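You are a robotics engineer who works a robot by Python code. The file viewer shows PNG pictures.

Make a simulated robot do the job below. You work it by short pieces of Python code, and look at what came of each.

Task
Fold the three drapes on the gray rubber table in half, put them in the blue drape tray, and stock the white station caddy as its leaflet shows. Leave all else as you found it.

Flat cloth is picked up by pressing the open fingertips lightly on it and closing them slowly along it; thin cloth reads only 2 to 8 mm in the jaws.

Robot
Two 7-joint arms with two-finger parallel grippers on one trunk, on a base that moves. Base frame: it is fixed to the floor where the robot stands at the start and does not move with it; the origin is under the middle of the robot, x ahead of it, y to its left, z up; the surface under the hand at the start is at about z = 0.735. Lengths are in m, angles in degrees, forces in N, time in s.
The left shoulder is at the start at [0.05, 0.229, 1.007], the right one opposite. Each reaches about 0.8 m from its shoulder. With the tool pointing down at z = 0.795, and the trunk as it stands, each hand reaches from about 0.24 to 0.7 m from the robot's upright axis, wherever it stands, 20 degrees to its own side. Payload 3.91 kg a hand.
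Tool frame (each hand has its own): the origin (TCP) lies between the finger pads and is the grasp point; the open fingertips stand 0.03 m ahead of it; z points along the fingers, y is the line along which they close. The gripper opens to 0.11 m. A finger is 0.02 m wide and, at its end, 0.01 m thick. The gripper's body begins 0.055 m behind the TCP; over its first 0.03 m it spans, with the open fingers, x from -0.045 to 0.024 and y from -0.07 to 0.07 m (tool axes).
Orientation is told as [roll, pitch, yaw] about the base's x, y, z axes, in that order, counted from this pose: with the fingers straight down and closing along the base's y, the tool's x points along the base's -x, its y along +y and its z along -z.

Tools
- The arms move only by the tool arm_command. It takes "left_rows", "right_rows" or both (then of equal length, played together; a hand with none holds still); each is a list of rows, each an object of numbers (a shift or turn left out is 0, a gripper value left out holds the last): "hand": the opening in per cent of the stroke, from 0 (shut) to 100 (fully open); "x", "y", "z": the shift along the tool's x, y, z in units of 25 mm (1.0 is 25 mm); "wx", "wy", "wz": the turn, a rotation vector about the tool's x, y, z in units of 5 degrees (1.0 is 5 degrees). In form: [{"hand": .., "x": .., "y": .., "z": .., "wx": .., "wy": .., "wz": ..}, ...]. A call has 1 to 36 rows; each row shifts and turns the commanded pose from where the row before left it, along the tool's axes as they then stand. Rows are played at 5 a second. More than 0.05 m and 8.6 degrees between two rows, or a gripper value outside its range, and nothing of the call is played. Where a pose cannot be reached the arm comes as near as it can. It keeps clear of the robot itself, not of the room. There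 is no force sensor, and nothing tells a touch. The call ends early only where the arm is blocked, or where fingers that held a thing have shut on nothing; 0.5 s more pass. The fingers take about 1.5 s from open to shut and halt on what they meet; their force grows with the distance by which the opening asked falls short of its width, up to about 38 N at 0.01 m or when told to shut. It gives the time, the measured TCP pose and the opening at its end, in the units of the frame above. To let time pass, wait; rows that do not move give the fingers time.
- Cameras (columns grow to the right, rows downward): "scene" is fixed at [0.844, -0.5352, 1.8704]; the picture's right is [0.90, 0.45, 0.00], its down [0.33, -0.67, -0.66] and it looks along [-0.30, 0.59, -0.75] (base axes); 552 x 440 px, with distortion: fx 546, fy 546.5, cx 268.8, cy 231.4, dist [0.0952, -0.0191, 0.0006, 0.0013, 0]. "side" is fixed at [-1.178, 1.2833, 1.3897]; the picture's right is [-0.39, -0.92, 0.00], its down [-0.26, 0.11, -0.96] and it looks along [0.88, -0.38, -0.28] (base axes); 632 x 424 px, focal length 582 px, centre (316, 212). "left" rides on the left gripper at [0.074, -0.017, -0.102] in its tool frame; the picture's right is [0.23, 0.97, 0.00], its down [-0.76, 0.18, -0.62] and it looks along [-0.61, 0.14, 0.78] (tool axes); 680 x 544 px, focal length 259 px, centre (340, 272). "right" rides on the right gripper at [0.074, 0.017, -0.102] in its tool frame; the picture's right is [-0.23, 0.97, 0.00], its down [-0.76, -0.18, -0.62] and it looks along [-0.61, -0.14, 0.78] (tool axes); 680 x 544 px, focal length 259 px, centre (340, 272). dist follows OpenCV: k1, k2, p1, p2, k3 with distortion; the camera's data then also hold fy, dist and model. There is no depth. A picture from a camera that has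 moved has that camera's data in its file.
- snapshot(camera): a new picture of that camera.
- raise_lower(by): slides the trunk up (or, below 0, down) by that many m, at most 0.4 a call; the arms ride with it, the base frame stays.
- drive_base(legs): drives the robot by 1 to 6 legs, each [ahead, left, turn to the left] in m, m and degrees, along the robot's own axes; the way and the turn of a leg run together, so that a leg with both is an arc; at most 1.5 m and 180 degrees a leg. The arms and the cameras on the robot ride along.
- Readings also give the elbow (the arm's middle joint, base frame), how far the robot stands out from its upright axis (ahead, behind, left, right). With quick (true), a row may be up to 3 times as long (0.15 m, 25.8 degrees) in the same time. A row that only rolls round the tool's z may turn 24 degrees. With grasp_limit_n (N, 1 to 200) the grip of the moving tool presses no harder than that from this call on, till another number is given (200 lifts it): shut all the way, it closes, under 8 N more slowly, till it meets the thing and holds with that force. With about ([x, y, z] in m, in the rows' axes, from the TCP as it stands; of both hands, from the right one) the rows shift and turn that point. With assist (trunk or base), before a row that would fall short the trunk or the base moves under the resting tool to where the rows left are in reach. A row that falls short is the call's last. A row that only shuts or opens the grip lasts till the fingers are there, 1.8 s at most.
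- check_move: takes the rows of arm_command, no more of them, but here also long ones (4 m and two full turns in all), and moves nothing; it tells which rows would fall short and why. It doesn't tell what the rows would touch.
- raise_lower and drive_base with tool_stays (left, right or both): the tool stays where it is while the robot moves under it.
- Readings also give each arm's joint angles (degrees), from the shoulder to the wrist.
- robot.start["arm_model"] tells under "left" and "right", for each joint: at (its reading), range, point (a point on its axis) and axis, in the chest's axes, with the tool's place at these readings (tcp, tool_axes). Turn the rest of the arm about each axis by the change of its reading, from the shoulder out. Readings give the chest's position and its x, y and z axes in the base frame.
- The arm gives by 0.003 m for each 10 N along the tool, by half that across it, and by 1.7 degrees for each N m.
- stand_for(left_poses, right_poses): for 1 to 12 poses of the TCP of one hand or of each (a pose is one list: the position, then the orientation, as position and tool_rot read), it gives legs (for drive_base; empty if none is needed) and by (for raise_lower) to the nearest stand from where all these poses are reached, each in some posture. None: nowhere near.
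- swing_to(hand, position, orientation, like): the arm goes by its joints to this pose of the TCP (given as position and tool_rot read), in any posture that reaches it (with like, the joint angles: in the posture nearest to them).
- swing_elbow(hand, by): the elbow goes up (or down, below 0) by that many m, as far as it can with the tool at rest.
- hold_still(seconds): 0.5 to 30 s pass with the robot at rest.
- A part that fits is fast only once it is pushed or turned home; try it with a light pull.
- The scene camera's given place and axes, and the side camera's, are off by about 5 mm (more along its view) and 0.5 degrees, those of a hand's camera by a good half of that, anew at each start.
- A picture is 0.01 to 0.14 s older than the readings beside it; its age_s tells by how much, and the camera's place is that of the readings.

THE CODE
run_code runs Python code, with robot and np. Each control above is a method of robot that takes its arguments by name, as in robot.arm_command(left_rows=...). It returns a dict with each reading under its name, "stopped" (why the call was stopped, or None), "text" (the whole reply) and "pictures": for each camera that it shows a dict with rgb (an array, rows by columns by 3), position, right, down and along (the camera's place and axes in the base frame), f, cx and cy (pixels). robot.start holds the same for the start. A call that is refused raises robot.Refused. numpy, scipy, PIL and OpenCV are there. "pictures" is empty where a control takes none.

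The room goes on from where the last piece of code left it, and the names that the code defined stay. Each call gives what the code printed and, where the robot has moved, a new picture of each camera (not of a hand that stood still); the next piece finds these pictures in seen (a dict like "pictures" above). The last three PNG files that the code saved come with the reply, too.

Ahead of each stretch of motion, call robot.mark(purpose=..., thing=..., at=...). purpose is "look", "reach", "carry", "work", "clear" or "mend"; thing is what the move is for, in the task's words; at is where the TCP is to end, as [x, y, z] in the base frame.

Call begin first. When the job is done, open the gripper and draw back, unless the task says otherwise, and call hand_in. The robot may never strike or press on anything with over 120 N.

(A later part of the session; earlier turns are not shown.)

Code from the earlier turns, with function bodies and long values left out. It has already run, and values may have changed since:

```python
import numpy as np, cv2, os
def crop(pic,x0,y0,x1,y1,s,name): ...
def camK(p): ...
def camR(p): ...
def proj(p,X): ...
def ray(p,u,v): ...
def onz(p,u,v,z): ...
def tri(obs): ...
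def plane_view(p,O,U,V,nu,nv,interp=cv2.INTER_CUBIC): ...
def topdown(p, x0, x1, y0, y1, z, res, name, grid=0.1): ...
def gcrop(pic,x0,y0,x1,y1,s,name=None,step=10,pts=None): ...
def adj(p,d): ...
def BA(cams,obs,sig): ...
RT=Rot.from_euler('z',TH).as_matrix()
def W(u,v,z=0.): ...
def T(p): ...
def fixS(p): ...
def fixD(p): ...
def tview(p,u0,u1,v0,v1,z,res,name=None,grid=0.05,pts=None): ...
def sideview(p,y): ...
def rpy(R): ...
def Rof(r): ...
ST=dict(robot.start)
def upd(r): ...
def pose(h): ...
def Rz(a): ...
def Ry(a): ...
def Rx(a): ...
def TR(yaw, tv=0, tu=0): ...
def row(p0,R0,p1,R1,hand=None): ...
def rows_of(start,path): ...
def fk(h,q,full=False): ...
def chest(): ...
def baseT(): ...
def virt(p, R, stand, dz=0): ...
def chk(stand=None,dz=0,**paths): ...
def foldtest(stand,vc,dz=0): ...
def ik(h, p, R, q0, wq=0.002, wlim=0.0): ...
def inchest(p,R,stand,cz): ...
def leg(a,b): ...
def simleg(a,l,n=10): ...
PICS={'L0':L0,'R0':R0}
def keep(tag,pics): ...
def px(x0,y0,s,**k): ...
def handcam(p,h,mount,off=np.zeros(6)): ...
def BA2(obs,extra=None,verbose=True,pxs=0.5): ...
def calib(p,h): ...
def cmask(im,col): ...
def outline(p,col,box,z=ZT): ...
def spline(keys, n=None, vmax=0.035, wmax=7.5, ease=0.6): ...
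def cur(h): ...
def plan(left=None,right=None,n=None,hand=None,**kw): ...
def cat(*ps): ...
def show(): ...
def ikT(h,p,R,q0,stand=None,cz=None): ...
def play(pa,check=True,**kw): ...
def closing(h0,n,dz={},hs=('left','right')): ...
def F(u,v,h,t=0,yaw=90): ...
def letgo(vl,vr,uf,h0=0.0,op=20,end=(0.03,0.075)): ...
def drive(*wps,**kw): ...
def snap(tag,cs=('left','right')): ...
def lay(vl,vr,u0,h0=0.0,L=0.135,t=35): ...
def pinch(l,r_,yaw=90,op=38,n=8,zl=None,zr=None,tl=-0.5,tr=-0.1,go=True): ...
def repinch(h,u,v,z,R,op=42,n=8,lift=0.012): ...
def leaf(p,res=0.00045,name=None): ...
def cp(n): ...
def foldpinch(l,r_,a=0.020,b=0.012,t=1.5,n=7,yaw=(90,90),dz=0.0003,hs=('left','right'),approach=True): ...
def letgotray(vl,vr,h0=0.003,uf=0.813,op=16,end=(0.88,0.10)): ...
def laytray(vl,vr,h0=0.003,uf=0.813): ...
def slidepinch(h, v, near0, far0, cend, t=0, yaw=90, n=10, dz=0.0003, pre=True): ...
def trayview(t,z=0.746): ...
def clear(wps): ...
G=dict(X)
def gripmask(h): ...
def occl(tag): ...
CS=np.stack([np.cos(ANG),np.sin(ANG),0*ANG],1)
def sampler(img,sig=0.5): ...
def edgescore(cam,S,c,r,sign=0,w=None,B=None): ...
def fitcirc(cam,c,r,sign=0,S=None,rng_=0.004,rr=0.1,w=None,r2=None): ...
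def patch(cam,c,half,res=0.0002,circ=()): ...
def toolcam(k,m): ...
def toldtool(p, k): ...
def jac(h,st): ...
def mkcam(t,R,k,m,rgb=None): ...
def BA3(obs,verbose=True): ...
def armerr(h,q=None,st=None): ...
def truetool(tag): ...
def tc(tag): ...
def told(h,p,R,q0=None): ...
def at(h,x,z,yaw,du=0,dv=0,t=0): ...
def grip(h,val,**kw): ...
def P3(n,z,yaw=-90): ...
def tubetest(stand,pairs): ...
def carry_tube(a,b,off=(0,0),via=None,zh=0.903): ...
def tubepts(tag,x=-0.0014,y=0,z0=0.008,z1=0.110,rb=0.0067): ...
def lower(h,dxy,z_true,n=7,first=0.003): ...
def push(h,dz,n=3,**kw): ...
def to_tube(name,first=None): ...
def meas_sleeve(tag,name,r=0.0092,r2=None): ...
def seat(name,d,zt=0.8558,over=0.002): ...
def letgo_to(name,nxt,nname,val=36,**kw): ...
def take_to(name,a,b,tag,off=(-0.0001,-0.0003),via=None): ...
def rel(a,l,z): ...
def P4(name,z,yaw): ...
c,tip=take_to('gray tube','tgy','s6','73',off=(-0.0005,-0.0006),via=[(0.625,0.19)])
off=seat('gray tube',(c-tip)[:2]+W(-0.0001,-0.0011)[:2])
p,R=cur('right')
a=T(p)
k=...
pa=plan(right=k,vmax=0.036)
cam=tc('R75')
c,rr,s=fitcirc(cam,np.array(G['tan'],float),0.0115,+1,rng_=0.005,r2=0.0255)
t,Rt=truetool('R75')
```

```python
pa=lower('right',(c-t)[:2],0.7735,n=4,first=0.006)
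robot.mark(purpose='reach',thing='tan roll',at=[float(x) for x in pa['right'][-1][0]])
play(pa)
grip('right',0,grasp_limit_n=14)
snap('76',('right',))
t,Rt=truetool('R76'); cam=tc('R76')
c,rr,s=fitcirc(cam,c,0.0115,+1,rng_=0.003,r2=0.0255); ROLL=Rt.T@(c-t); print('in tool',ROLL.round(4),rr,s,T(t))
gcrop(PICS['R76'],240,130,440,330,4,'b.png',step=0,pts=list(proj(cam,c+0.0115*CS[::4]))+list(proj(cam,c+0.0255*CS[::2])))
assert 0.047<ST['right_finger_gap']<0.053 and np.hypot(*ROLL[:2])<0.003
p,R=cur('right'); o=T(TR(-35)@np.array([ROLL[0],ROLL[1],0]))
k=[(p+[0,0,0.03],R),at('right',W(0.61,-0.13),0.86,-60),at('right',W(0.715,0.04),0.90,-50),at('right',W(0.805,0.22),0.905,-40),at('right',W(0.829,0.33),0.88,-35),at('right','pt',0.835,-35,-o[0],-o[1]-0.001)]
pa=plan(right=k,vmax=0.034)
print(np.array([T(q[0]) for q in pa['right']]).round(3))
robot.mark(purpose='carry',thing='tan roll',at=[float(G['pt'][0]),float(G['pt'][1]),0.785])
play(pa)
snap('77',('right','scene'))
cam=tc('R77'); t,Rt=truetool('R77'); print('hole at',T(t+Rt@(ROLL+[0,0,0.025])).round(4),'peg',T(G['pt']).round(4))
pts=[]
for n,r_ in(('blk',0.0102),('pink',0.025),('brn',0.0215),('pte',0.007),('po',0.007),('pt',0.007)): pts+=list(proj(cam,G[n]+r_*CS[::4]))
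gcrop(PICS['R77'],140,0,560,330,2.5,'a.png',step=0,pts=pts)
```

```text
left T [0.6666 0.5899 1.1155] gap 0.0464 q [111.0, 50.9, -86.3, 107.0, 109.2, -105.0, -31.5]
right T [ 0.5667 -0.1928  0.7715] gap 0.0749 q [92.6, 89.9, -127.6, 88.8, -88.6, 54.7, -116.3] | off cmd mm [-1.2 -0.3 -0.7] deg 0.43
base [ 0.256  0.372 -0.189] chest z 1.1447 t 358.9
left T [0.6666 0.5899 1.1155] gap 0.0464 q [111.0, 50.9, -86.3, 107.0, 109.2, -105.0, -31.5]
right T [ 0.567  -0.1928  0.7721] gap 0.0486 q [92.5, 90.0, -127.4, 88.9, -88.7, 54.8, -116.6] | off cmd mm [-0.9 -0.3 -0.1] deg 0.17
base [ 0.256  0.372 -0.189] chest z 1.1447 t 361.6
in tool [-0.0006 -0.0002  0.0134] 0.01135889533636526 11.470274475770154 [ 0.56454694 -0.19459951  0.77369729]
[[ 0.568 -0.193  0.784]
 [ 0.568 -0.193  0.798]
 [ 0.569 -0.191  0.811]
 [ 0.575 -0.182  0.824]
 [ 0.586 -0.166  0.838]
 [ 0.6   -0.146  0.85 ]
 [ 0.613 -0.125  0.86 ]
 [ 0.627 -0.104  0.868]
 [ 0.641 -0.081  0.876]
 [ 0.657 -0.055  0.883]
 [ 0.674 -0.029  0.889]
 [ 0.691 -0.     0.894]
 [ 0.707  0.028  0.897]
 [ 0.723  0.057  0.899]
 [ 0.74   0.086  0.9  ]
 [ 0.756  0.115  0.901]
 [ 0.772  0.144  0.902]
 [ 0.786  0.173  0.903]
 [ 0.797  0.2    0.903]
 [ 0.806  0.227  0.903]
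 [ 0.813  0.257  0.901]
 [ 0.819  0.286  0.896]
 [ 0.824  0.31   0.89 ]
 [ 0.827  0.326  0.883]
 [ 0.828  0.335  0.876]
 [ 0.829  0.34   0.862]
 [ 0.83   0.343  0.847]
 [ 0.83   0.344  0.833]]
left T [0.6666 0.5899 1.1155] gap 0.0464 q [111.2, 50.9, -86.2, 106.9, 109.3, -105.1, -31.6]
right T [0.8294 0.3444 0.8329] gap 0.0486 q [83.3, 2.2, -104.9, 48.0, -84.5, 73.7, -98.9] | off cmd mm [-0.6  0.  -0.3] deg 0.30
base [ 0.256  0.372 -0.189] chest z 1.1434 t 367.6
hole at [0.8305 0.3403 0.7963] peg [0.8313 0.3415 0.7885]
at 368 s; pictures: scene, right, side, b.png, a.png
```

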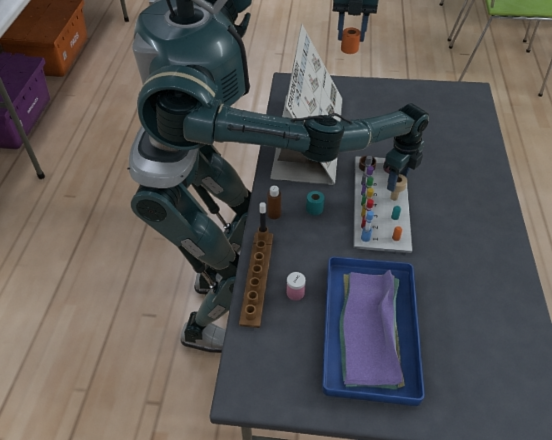

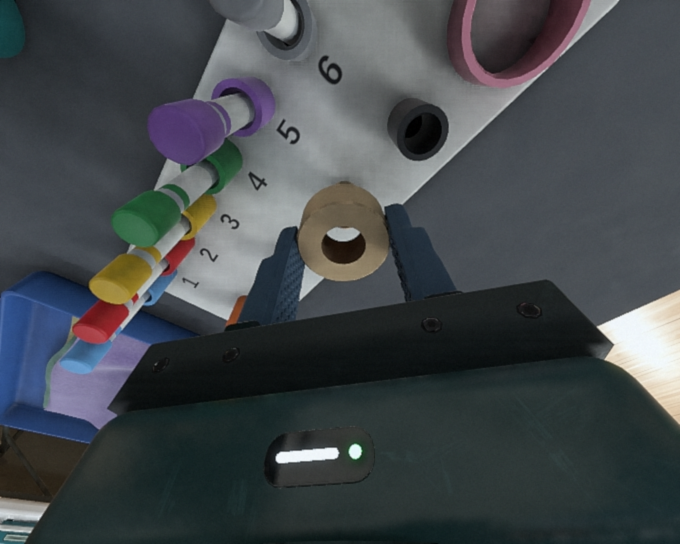

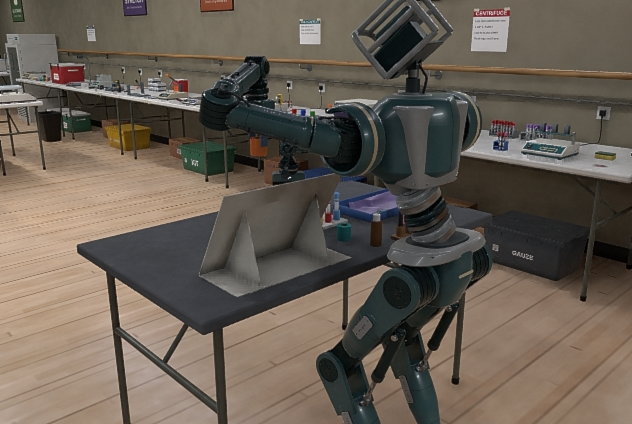

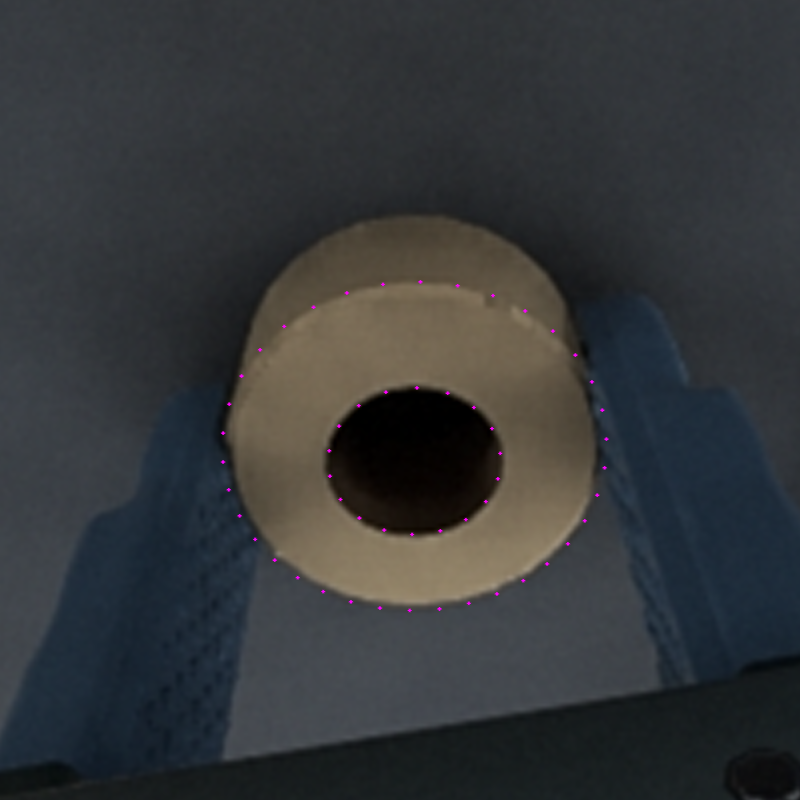

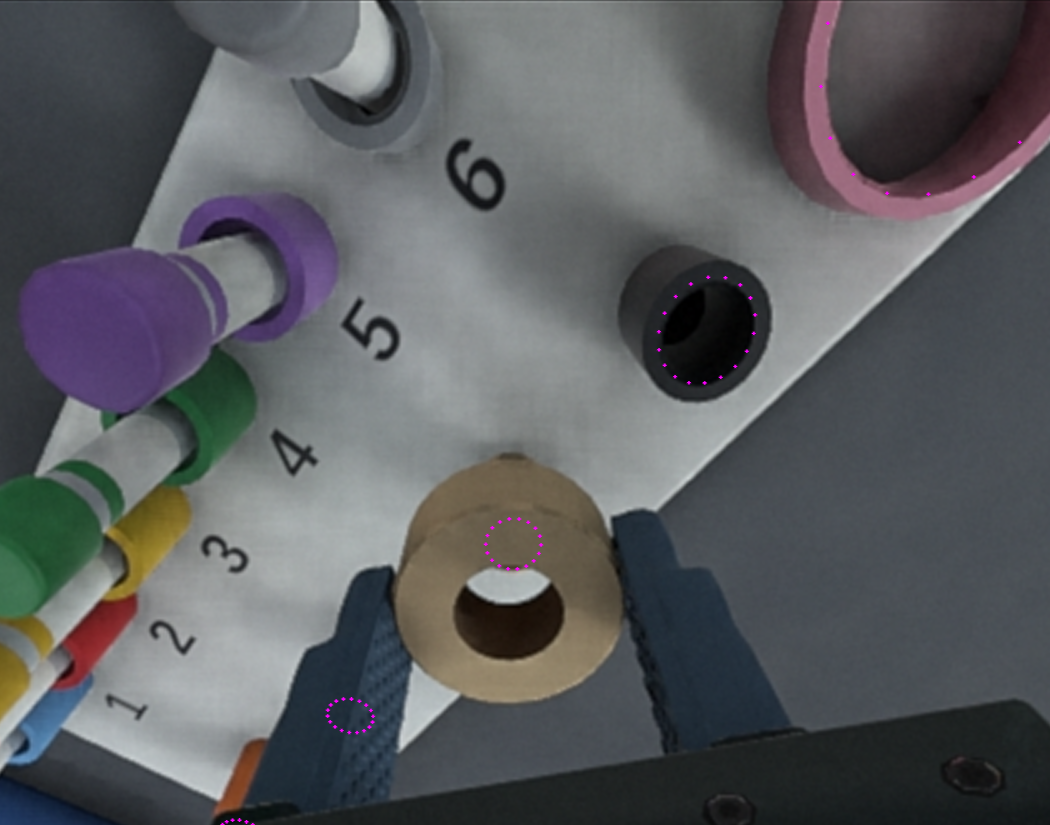

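```python
for tag in ('R64','R66','R68','R71','R73','R74','R77'):
    cam=tc(tag); S=sampler(cam['rgb']); out=[]
    for n,r_,sg,r2 in(('blk',0.0102,1,0.0135),('pink',0.025,0,0.028),('brn',0.0215,0,0.0245),('pt',0.0075,0,None),('pte',0.0075,0,None),('po',0.0075,0,None)):
        uv=proj(cam,G[n]+r_*CS[::8])
        if uv.min()<3 or uv[:,0].max()>677 or uv[:,1].max()>285: continue
        if tag=='R77' and n.startswith('p') and n!='pink': continue
        cc,rr,s=fitcirc(cam,np.array(G[n],float),r_,sg,S=S,rng_=0.002,r2=r2)
        out.append('%s %s r%.4f s%.1f'%(n,(T(cc-G[n])[:2]*1000).round(1),rr,s))
    print(tag,' | '.join(out))
cam=tc('R74'); pts=[]
for n,r_ in(('blk',0.0102),('blk',0.0135),('pink',0.025),('brn',0.0215),('pt',0.0075)): pts+=list(proj(cam,G[n]+r_*CS[::4]))
pts+=list(proj(cam,np.array([G['pt'][0],G['pt'][1],0.747])+0.0095*CS[::4]))
gcrop(PICS['R74'],270,0,530,270,3.6,'a.png',step=0,pts=pts)
```

```text
R64 pte [1.3 1.3] r0.0074 s4.0 | po [-0.  -1.6] r0.0067 s4.5
R66 pt [ 1.6 -0.2] r0.0073 s3.0 | pte [1.  0.1] r0.0071 s4.2 | po [ 0.1 -1.9] r0.0067 s4.7
R68 pt [ 0.5 -0.3] r0.0067 s3.4 | pte [0.4 0.4] r0.0067 s4.6 | po [-0.1 -2.1] r0.0067 s4.6
R71 blk [ 0.1 -0.4] r0.0101 s11.1 | pt [ 0.5 -0.5] r0.0067 s3.2 | pte [0.2 0.5] r0.0067 s4.7
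R73 blk [ 0.3 -0.7] r0.0100 s11.1 | brn [ 0.2 -0.7] r0.0218 s9.3 | pt [ 0.5 -0.8] r0.0067 s3.4 | pte [0.3 0.1] r0.0067 s4.7
R74 blk [ 0.3 -0.8] r0.0101 s11.1 | brn [ 0.  -0.7] r0.0219 s8.8 | pt [ 0.6 -0.8] r0.0067 s3.5
R77 blk [ 0.6 -0.4] r0.0102 s11.0
at 368 s; pictures: a.png
```

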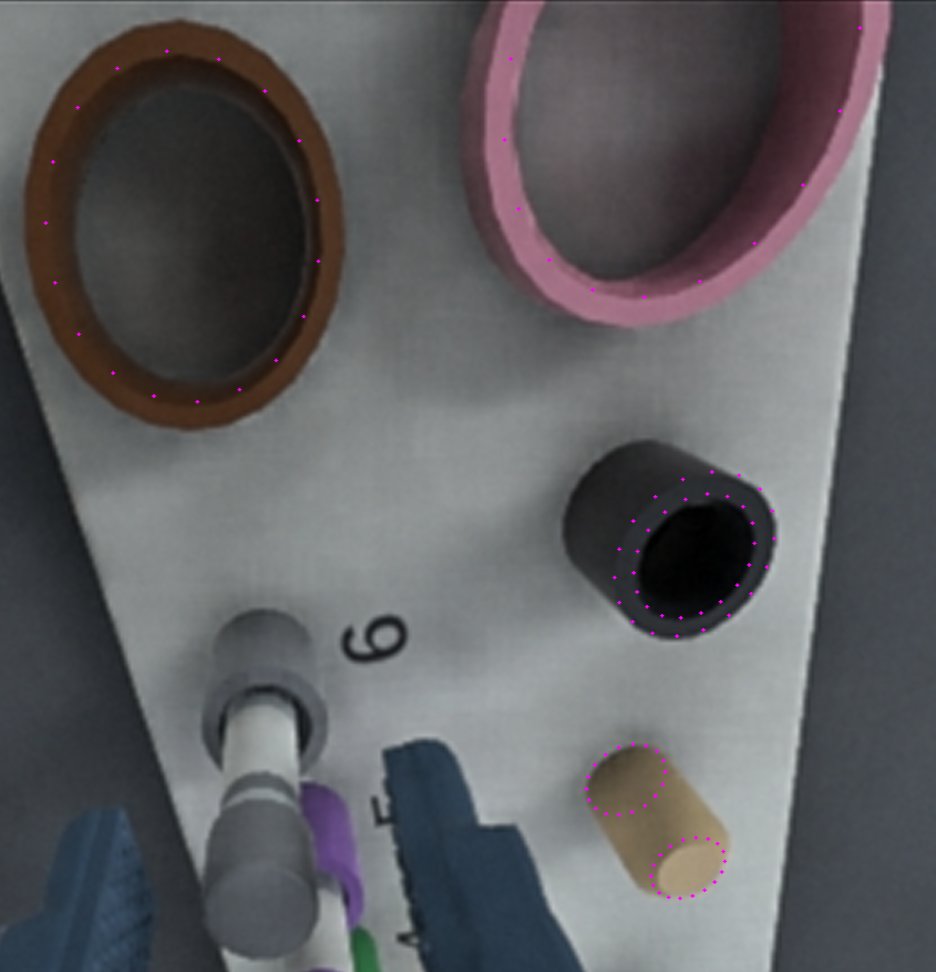

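```python
pa=lower('right',W(0.0016,0.0007)[:2],0.7825,n=6,first=0.003)
robot.mark(purpose='carry',thing='tan roll',at=[float(x) for x in pa['right'][-1][0]])
play(pa)
snap('78',('right','scene'))
cam=tc('R78'); t,Rt=truetool('R78'); print(T(t))
c=t+Rt@ROLL
gcrop(PICS['R78'],240,130,440,330,4,'a.png',step=0,pts=list(proj(cam,c+0.0115*CS[::4]))+list(proj(cam,c+0.025*CS[::2])))
```

```text
left T [0.6656 0.5898 1.1159] gap 0.0464 q [111.2, 50.9, -86.2, 106.9, 109.3, -105.1, -31.6]
right T [0.8307 0.3447 0.7864] gap 0.0486 q [77.8, -1.4, -105.9, 39.7, -85.7, 70.1, -102.8] | off cmd mm [-0.9 -0.3  5.4] deg 0.43
base [ 0.254  0.372 -0.194] chest z 1.1439 t 369.2
[0.83107784 0.3408986  0.78788823]
at 370 s; pictures: scene, right, side, a.png
```

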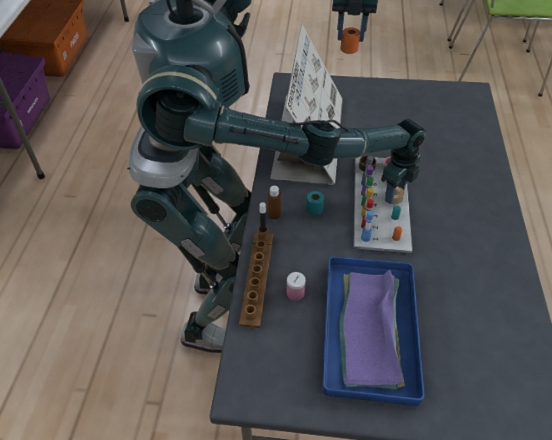

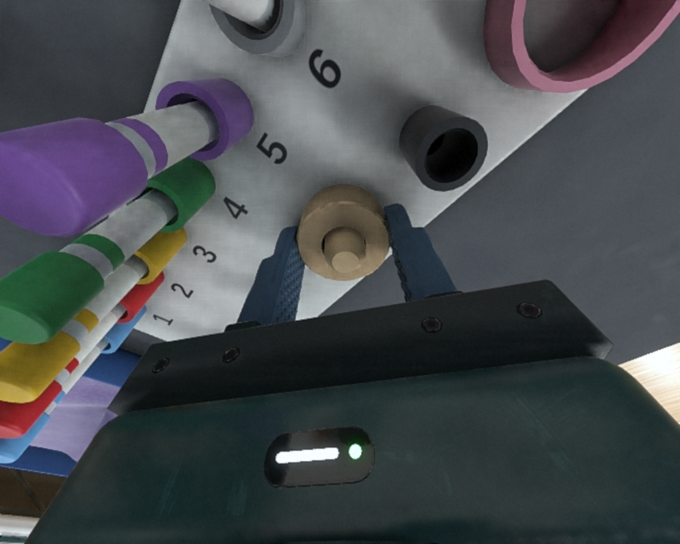

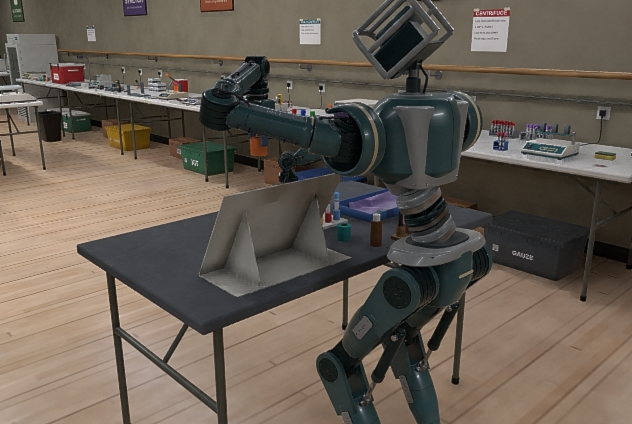

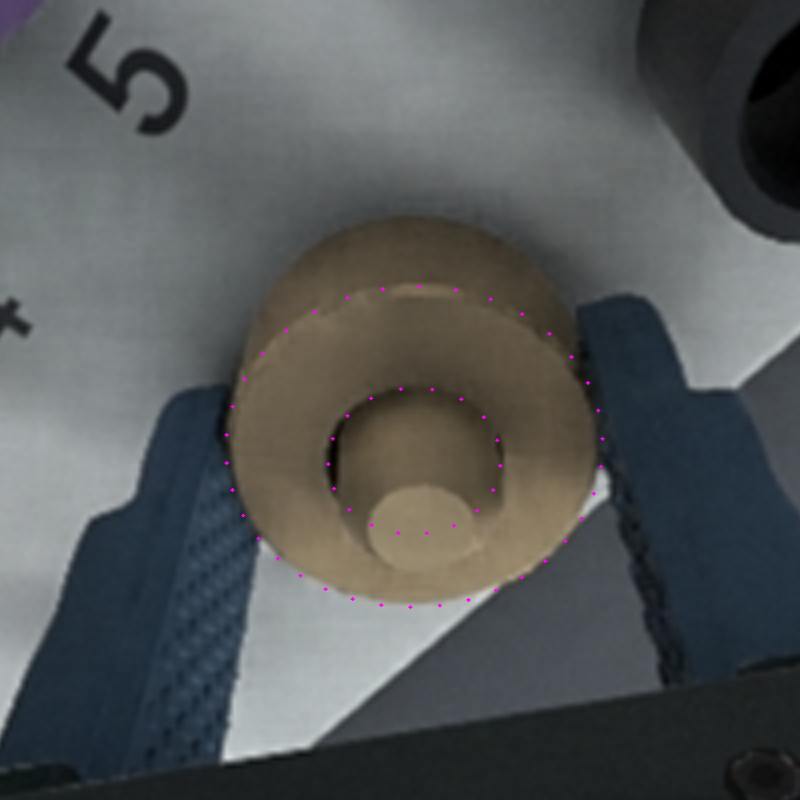

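```python
from scipy.ndimage import map_coordinates
def ortho(tag,cu,cv,z,half=0.012,n=48):
    cam=tc(tag); g=np.linspace(-half,half,n); U,V=np.meshgrid(g+cu,g+cv)
    P=np.c_[U.ravel(),V.ravel(),np.zeros(n*n)]@RT.T; P[:,2]=z
    uv=proj(cam,P); im=cam['rgb'].astype(float).mean(2)
    return map_coordinates(im,[uv[:,1],uv[:,0]],order=1).reshape(n,n)
def ncc(a,b):
    a=a-a.mean(); b=b-b.mean(); return (a*b).sum()/np.sqrt((a*a).sum()*(b*b).sum())
for nm,px in(('6',(325,68)),('5',(273,148))):
    for other in ('R71','R73','R74','R77','R68'):
        sc=[]
        for z in np.arange(0.740,0.758,0.0005):
            q=T(onz(tc('R78'),*px,z)); sc.append((ncc(ortho('R78',q[0],q[1],z),ortho(other,q[0],q[1],z)),z))
        print(nm,other,np.round(max(sc),4))
# within one stand and heading: pairs with a long base line
for nm,tag,px,others in(('6','R68',(349,45),('R71','R73','R74')),('5','R66',(349,45),('R68','R71')),('4','R64',(349,45),('R66','R68'))):
    for other in others:
        sc=[]
        for z in np.arange(0.740,0.758,0.0005):
            q=T(onz(tc(tag),*px,z)); sc.append((ncc(ortho(tag,q[0],q[1],z),ortho(other,q[0],q[1],z)),z))
        print(nm,tag,other,np.round(max(sc),4))
gcrop(PICS['S78'],340,110,450,260,7,'a.png',step=0)
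```

```text
6 R71 [0.9635 0.746 ]
6 R73 [0.9418 0.7495]
6 R74 [0.9355 0.7495]
6 R77 [0.9915 0.7505]
6 R68 [0.9274 0.749 ]
5 R71 [0.8337 0.7465]
5 R73 [0.8673 0.7455]
5 R74 [0.0843 0.744 ]
5 R77 [0.9226 0.7505]
5 R68 [0.8409 0.751 ]
6 R68 R71 [0.9912 0.75  ]
6 R68 R73 [0.9842 0.7505]
6 R68 R74 [0.988  0.7505]
5 R66 R68 [0.9803 0.7485]
5 R66 R71 [0.9714 0.749 ]
4 R64 R66 [0.99   0.7515]
4 R64 R68 [0.9855 0.75  ]
at 370 s; pictures: a.png
```

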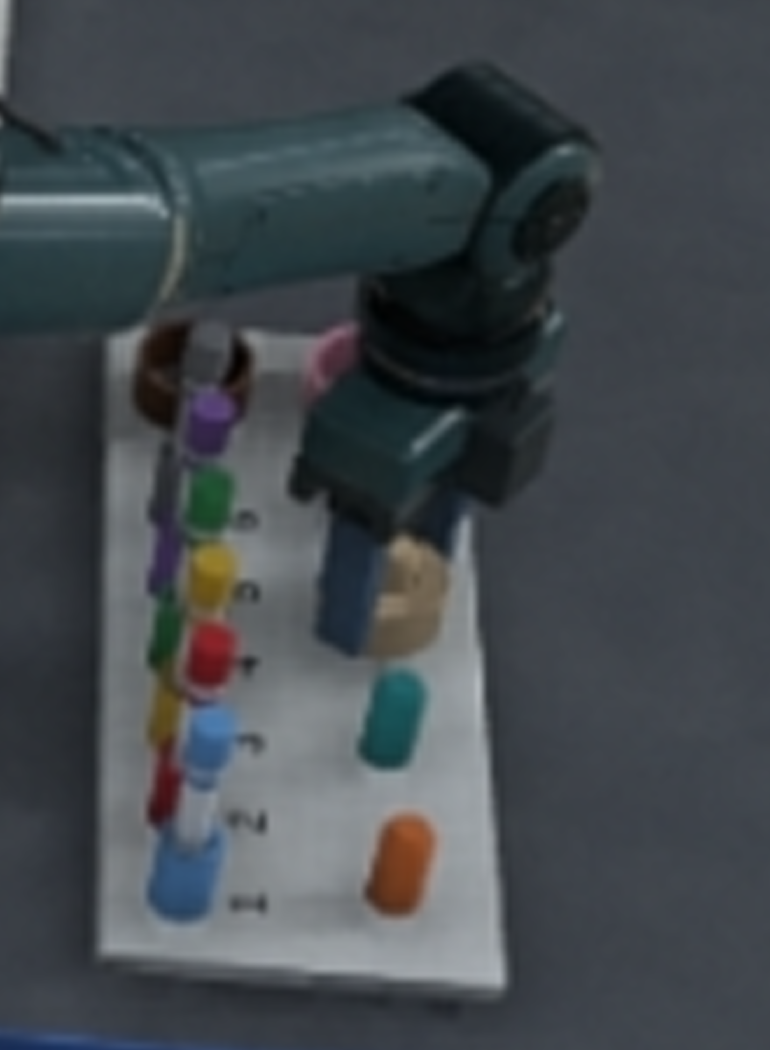

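```python
p,R=cur('right')
robot.mark(purpose='clear',thing='tan roll',at=[float(x) for x in p+[0,0,0.005]])
play({'right':[(p+[0,0,0.005],R,None),(p+[0,0,0.005],R,60)]},check=False)
p,R=cur('right'); a=T(p)
k=[(p+[0,0,0.06],R),at('right',W(a[0]-0.02,a[1]-0.005),0.895,-35),at('right',W(0.70,0.305),0.895,-35),at('right',W(0.625,0.289),0.862,-35),at('right','teal',0.833,-35)]
pa=plan(right=k,vmax=0.034)
pa['right']=[(q[0],q[1],66 if i==5 else None) for i,q in enumerate(pa['right'])]
print(np.array([T(q[0]) for q in pa['right']]).round(3))
robot.mark(purpose='reach',thing='teal roll',at=[float(G['teal'][0]),float(G['teal'][1]),0.793])
play(pa)
snap('79',('right','scene'))
cam=tc('R79'); c,rr,s=fitcirc(cam,np.array(G['teal'],float),0.0115,+1,rng_=0.005,r2=0.0235)
t,Rt=truetool('R79'); print(T(c).round(4),rr,s,'tool',T(t).round(4),'in tool',(Rt.T@(c-t)).round(4))
gcrop(PICS['R79'],240,100,440,300,4,'a.png',step=0,pts=list(proj(cam,c+0.0115*CS[::4]))+list(proj(cam,c+0.0235*CS[::2]))+list(proj(cam,c-[0,0,0.0495]+0.0235*CS[::2])))
```

```text
left T [0.6666 0.59   1.1157] gap 0.0464 q [111.2, 50.9, -86.2, 106.9, 109.3, -105.1, -31.6]
right T [0.8312 0.345  0.7859] gap 0.0654 q [77.8, -1.7, -105.8, 39.0, -85.4, 70.7, -103.2] | off cmd mm [-0.5 -0.  -0.1] deg 0.31
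base [ 0.256  0.372 -0.183] chest z 1.1435 t 370.7
[[0.832 0.345 0.799]
 [0.832 0.345 0.817]
 [0.832 0.345 0.839]
 [0.828 0.345 0.867]
 [0.813 0.344 0.893]
 [0.79  0.339 0.893]
 [0.758 0.327 0.893]
 [0.722 0.315 0.893]
 [0.691 0.306 0.893]
 [0.661 0.299 0.885]
 [0.637 0.294 0.872]
 [0.622 0.291 0.859]
 [0.613 0.289 0.844]
 [0.609 0.289 0.831]]
left T [0.6666 0.5899 1.1155] gap 0.0464 q [110.9, 51.0, -86.4, 107.2, 109.1, -104.8, -31.5]
right T [0.6079 0.2886 0.8304] gap 0.0726 q [90.0, 28.1, -114.9, 115.4, -100.8, 67.4, -55.4] | off cmd mm [-0.8 -0.  -1. ] deg 0.27
base [ 0.256  0.372 -0.189] chest z 1.1461 t 374.1
[0.6109 0.2847 0.7849] 0.011535916418161467 10.029717445712853 tool [0.6091 0.2858 0.8321] in tool [-0.002   0.0001  0.0472]
at 374 s; pictures: scene, right, side, a.png
```

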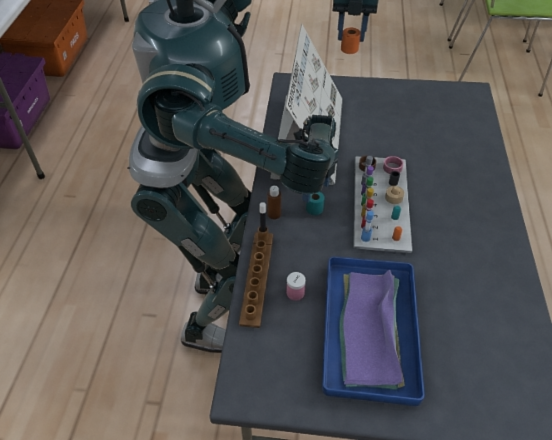

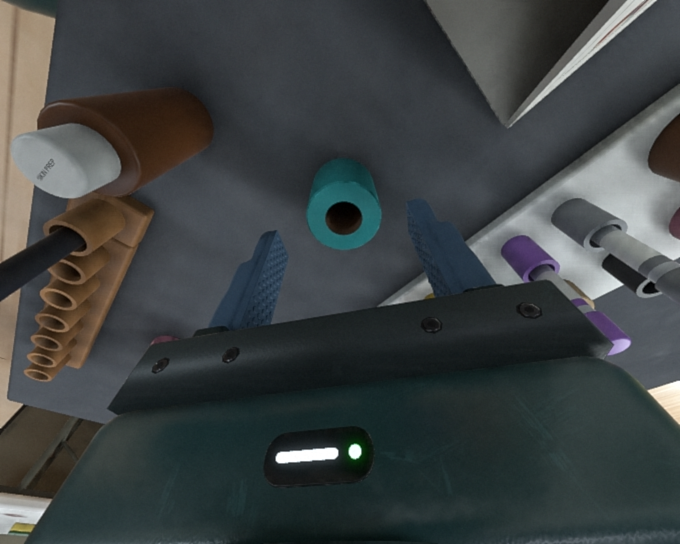

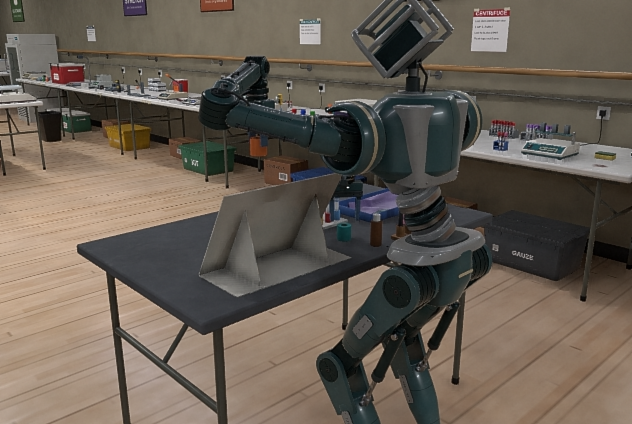

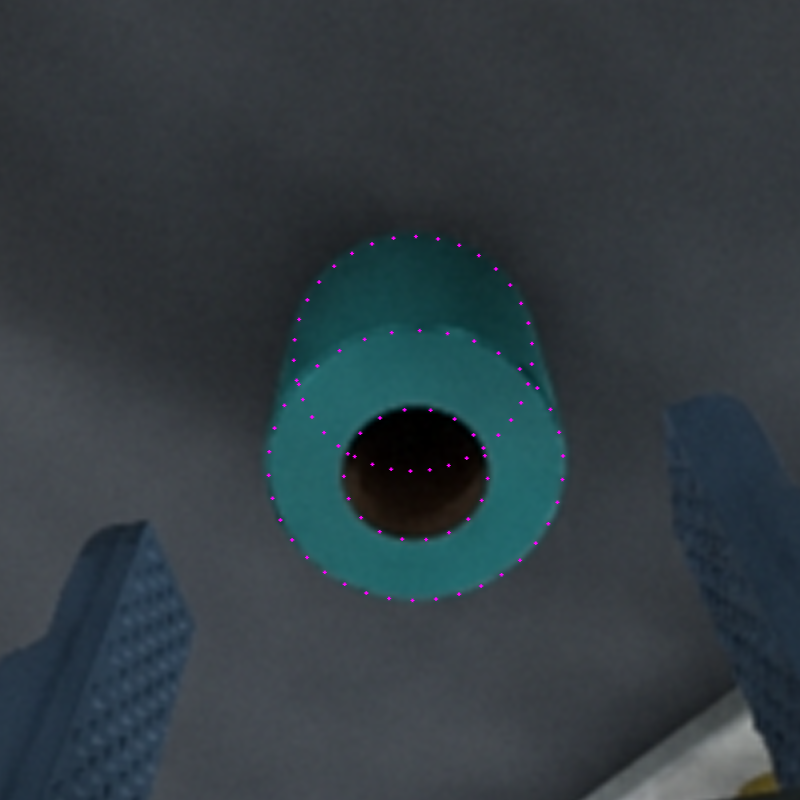

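```python
pa=lower('right',((c-t)*0.8)[:2],0.793,n=4,first=0.006)
robot.mark(purpose='reach',thing='teal roll',at=[float(x) for x in pa['right'][-1][0]])
play(pa)
grip('right',0,grasp_limit_n=14)
snap('80',('right',))
t,Rt=truetool('R80'); cam=tc('R80')
c,rr,s=fitcirc(cam,c,0.0115,+1,rng_=0.003); ROLL=Rt.T@(c-t); print('in tool',ROLL.round(4),rr,s,T(t))
gcrop(PICS['R80'],240,130,440,330,4,'b.png',step=0,pts=list(proj(cam,c+0.0115*CS[::4]))+list(proj(cam,c+0.0235*CS[::2])))
assert 0.044<ST['right_finger_gap']<0.049 and np.hypot(*ROLL[:2])<0.003
p,R=cur('right'); o=T(TR(-35)@np.array([ROLL[0],ROLL[1],0]))
k=[(p+[0,0,0.035],R),at('right',W(0.645,0.28),0.895,-35),at('right',W(0.705,0.275),0.928,-35),at('right',W(0.795,0.268),0.925,-35),at('right',W(0.829,0.2655),0.89,-35),at('right','pte',0.855,-35,-o[0]+0.0012,-o[1]+0.0002)]
pa=plan(right=k,vmax=0.034)
print(np.array([T(q[0]) for q in pa['right']]).round(3))
robot.mark(purpose='carry',thing='teal roll',at=[float(G['pte'][0]),float(G['pte'][1]),0.807])
play(pa)
snap('81',('right','scene'))
cam=tc('R81'); t,Rt=truetool('R81'); print('hole at',T(t+Rt@(ROLL+[0,0,0.0495])).round(4),'peg',T(G['pte']).round(4))
pts=[]
for n,r_,sg in(('blk',0.0102,1),('pt',0.0067,0),('po',0.0067,0)):
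    cc,rr,s=fitcirc(cam,np.array(G[n],float),r_,sg,rng_=0.002); print(n,(T(cc-G[n])[:2]*1000).round(1),rr,s)
    pts+=list(proj(cam,cc+r_*CS[::4]))
pts+=list(proj(cam,np.array([G['pte'][0],G['pte'][1],0.7495])+0.0093*CS[::4]))
gcrop(PICS['R81'],140,0,560,330,2.5,'a.png',step=0,pts=pts)
```

```text
left T [0.6667 0.5899 1.1155] gap 0.0464 q [110.9, 51.0, -86.4, 107.2, 109.1, -104.8, -31.5]
right T [0.6094 0.2876 0.7913] gap 0.0726 q [85.4, 26.7, -117.1, 111.6, -105.2, 64.5, -55.6] | off cmd mm [-0.6 -0.1 -0.9] deg 0.27
base [ 0.256  0.372 -0.189] chest z 1.1461 t 375.5
left T [0.6666 0.5899 1.1155] gap 0.0464 q [110.9, 51.0, -86.4, 107.2, 109.1, -104.8, -31.5]
right T [0.6095 0.2877 0.7916] gap 0.0464 q [85.4, 26.7, -117.1, 111.6, -105.2, 64.5, -56.1] | off cmd mm [-0.6 -0.  -0.6] deg 0.18
base [ 0.256  0.372 -0.189] chest z 1.1461 t 378.2
in tool [-0.0003 -0.0003  0.0084] 0.011724940380713113 5.954666522752217 [0.61085804 0.28515581 0.79331124]
[[0.61  0.288 0.805]
 [0.61  0.288 0.823]
 [0.613 0.287 0.845]
 [0.626 0.285 0.871]
 [0.644 0.282 0.894]
 [0.67  0.28  0.915]
 [0.702 0.278 0.926]
 [0.736 0.275 0.926]
 [0.77  0.273 0.925]
 [0.797 0.271 0.922]
 [0.82  0.269 0.905]
 [0.829 0.269 0.884]
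 [0.832 0.269 0.867]
 [0.833 0.269 0.853]]
left T [0.6667 0.5899 1.1155] gap 0.0464 q [111.0, 50.9, -86.3, 107.1, 109.1, -104.9, -31.5]
right T [0.8318 0.2692 0.8523] gap 0.0464 q [86.5, 14.4, -105.4, 58.5, -84.0, 74.2, -101.6] | off cmd mm [-0.8  0.  -0.8] deg 0.29
base [ 0.256  0.372 -0.189] chest z 1.1452 t 381.5
hole at [0.8322 0.265  0.7963] peg [0.8322 0.2651 0.788 ]
blk [0.5 0.2] 0.01020278705602423 2.879912067120908
pt [ 0.9 -0. ] 0.006526824958797428 3.561356800483738
po [ 1.4 -1. ] 0.006479087340402841 2.074670412649915
at 382 s; pictures: scene, right, side, b.png, a.png
```

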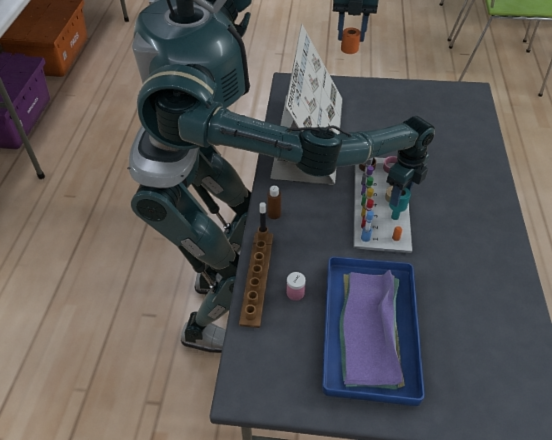

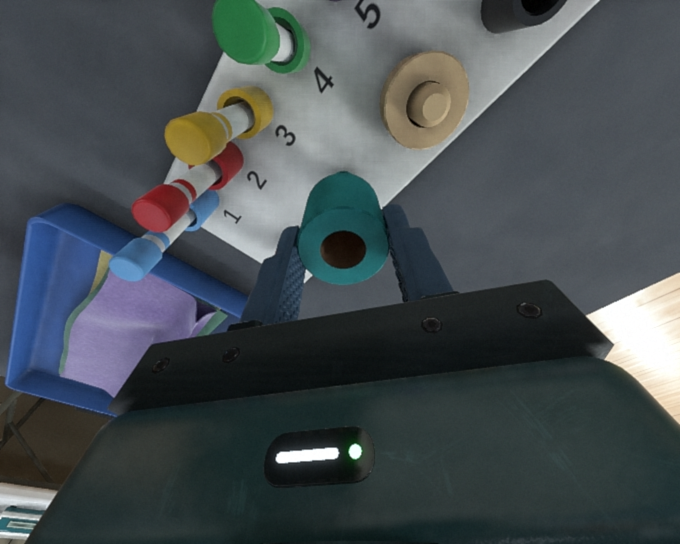

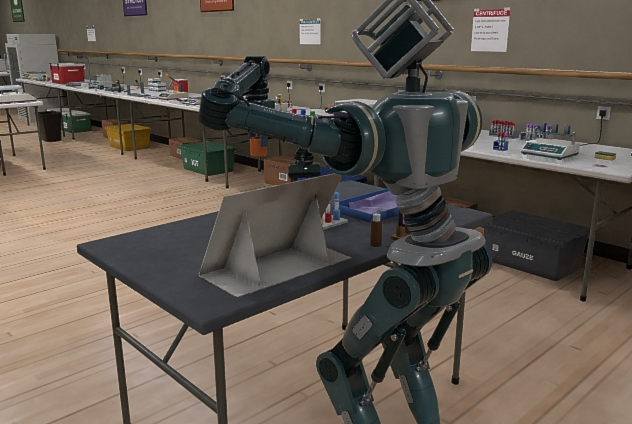

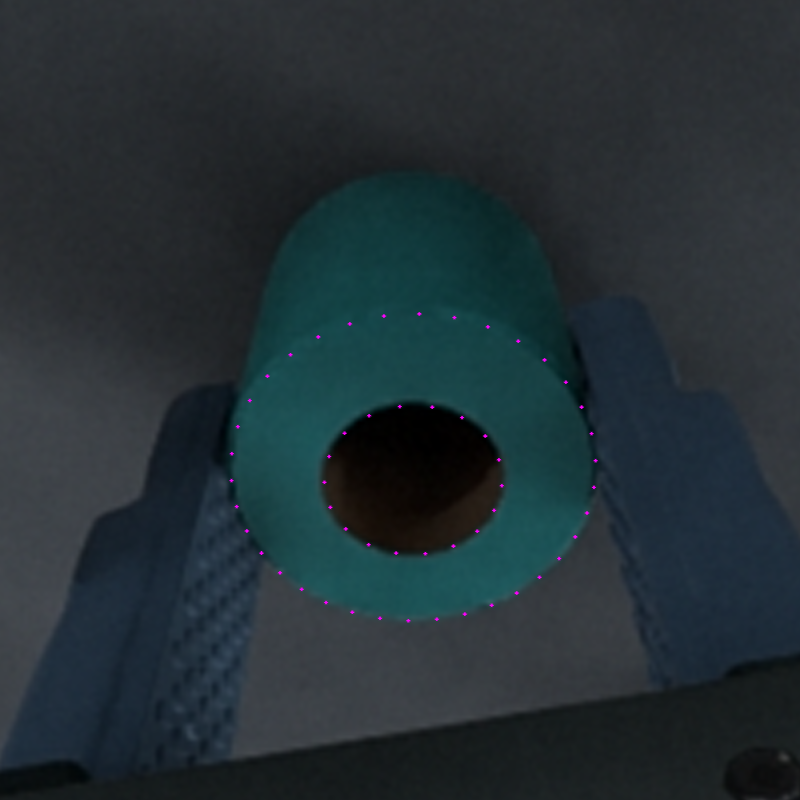

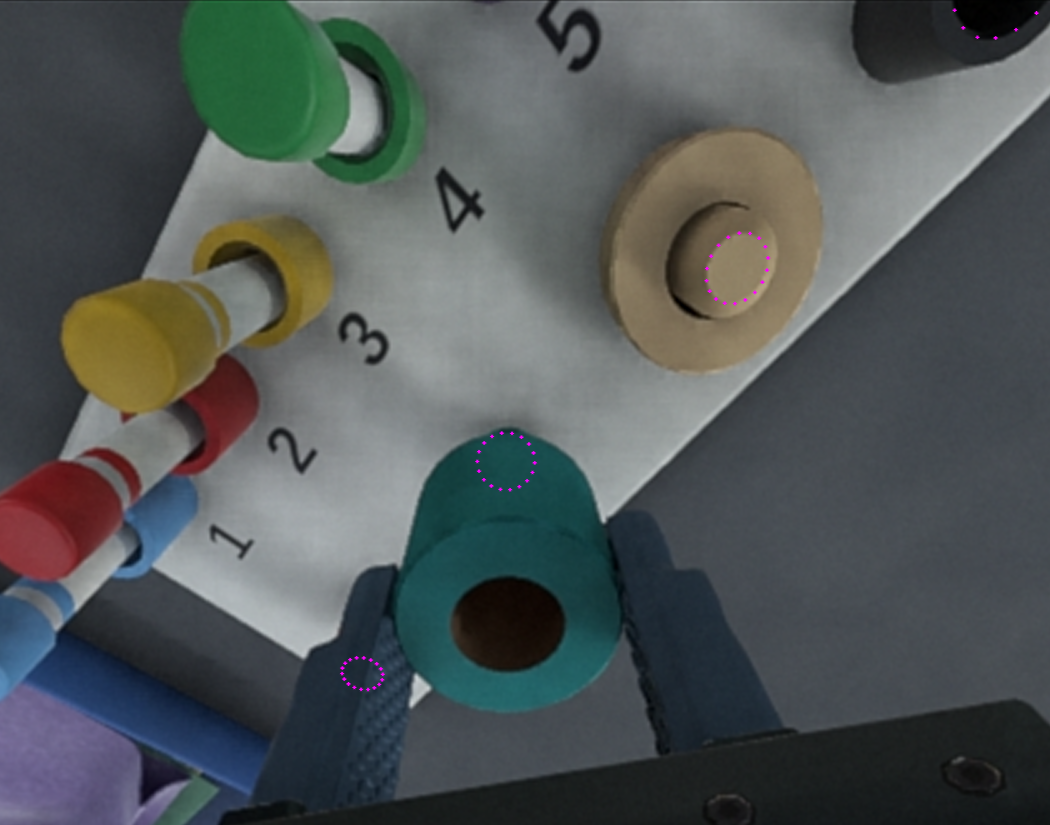

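```python
pa=lower('right',W(0.0010,0.0008)[:2],0.8058,n=6,first=0.003)
robot.mark(purpose='carry',thing='teal roll',at=[float(x) for x in pa['right'][-1][0]])
play(pa)
off=(pose('right')[0]-cur('right')[0])[2]
snap('82',('right','scene'))
cam=tc('R82'); t,Rt=truetool('R82'); print(T(t),off)
c=t+Rt@ROLL
gcrop(PICS['R82'],240,130,440,330,4,'a.png',step=0,pts=list(proj(cam,c+0.0115*CS[::4]))+list(proj(cam,c+0.0235*CS[::2])))
if off<0.0035:
    robot.mark(purpose='clear',thing='teal roll',at=[float(x) for x in cur('right')[0]])
    grip('right',56)
```

```text
left T [0.6665 0.59   1.1156] gap 0.0464 q [111.0, 50.9, -86.3, 107.1, 109.1, -104.9, -31.5]
right T [0.8325 0.2704 0.8057] gap 0.0464 q [81.5, 12.0, -106.4, 53.3, -85.5, 70.3, -103.6] | off cmd mm [-1.2  0.5  0.9] deg 0.16
base [ 0.255  0.372 -0.189] chest z 1.1453 t 383.2
[0.83276882 0.26652926 0.80739277] 0.0009420031677563889
left T [0.6666 0.59   1.1155] gap 0.0464 q [111.0, 50.9, -86.3, 107.1, 109.1, -104.9, -31.5]
right T [0.8325 0.2704 0.8043] gap 0.0616 q [81.4, 12.0, -106.4, 53.2, -85.6, 70.2, -103.6] | off cmd mm [-1.2  0.5 -0.5] deg 0.16
base [ 0.255  0.372 -0.189] chest z 1.1452 t 384.3
at 385 s; pictures: scene, right, side, a.png
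```

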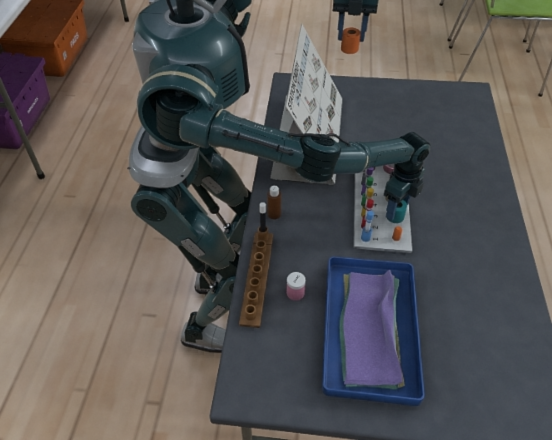

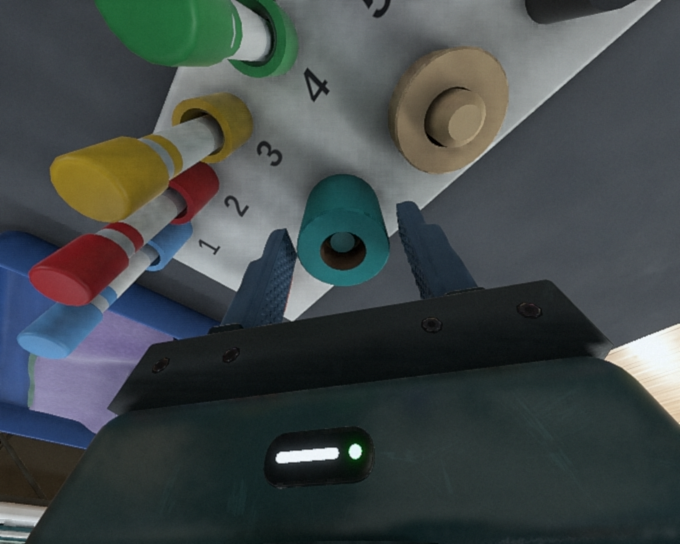

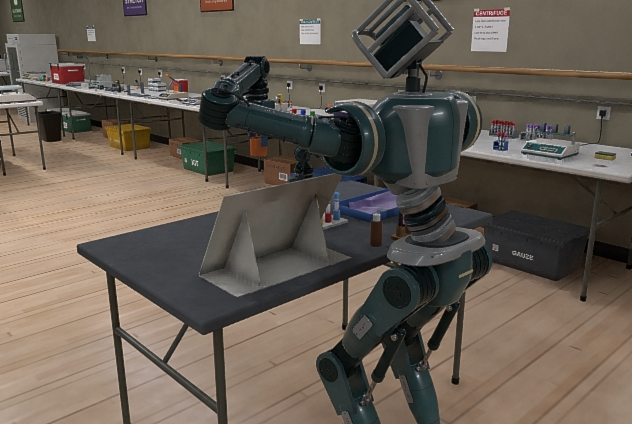

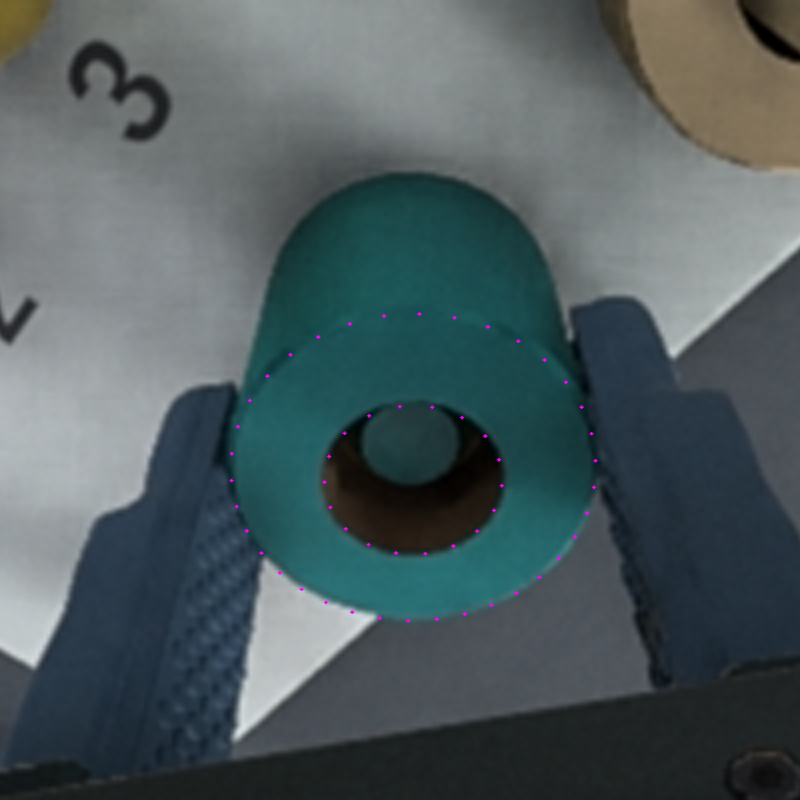

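```python
p,R=cur('right'); a=T(p)
k=[(p+[0,0,0.045],R),at('right',W(a[0]-0.002,a[1]-0.04),0.885,-35),at('right',W(0.81,0.05),0.90,-35)]
pa=plan(right=k,vmax=0.034)
print(np.array([T(q[0]) for q in pa['right']]).round(3))
robot.mark(purpose='clear',thing='teal roll',at=[float(x) for x in k[-1][0]])
play(pa)
snap('83',('right','scene','side'))
gcrop(PICS['S83'],310,240,440,415,6,'a.png',step=0)
gcrop(PICS['D83'],325,170,425,230,10,'b.png',step=0)
```

```text
[[0.834 0.27  0.82 ]
 [0.834 0.27  0.84 ]
 [0.833 0.265 0.861]
 [0.832 0.238 0.882]
 [0.829 0.211 0.887]
 [0.826 0.18  0.892]
 [0.823 0.149 0.895]
 [0.819 0.119 0.897]
 [0.816 0.091 0.898]
 [0.813 0.069 0.898]
 [0.811 0.053 0.898]]
left T [0.6668 0.59   1.1154] gap 0.0464 q [111.1, 50.9, -86.2, 106.9, 109.3, -105.0, -31.6]
right T [0.8095 0.0526 0.8977] gap 0.0616 q [94.1, 44.4, -107.9, 72.5, -82.2, 76.4, -118.6] | off cmd mm [-1.  -0.5 -0.4] deg 0.16
base [ 0.256  0.372 -0.189] chest z 1.1441 t 387.4
at 387 s; pictures: scene, right, side, a.png, b.png
```

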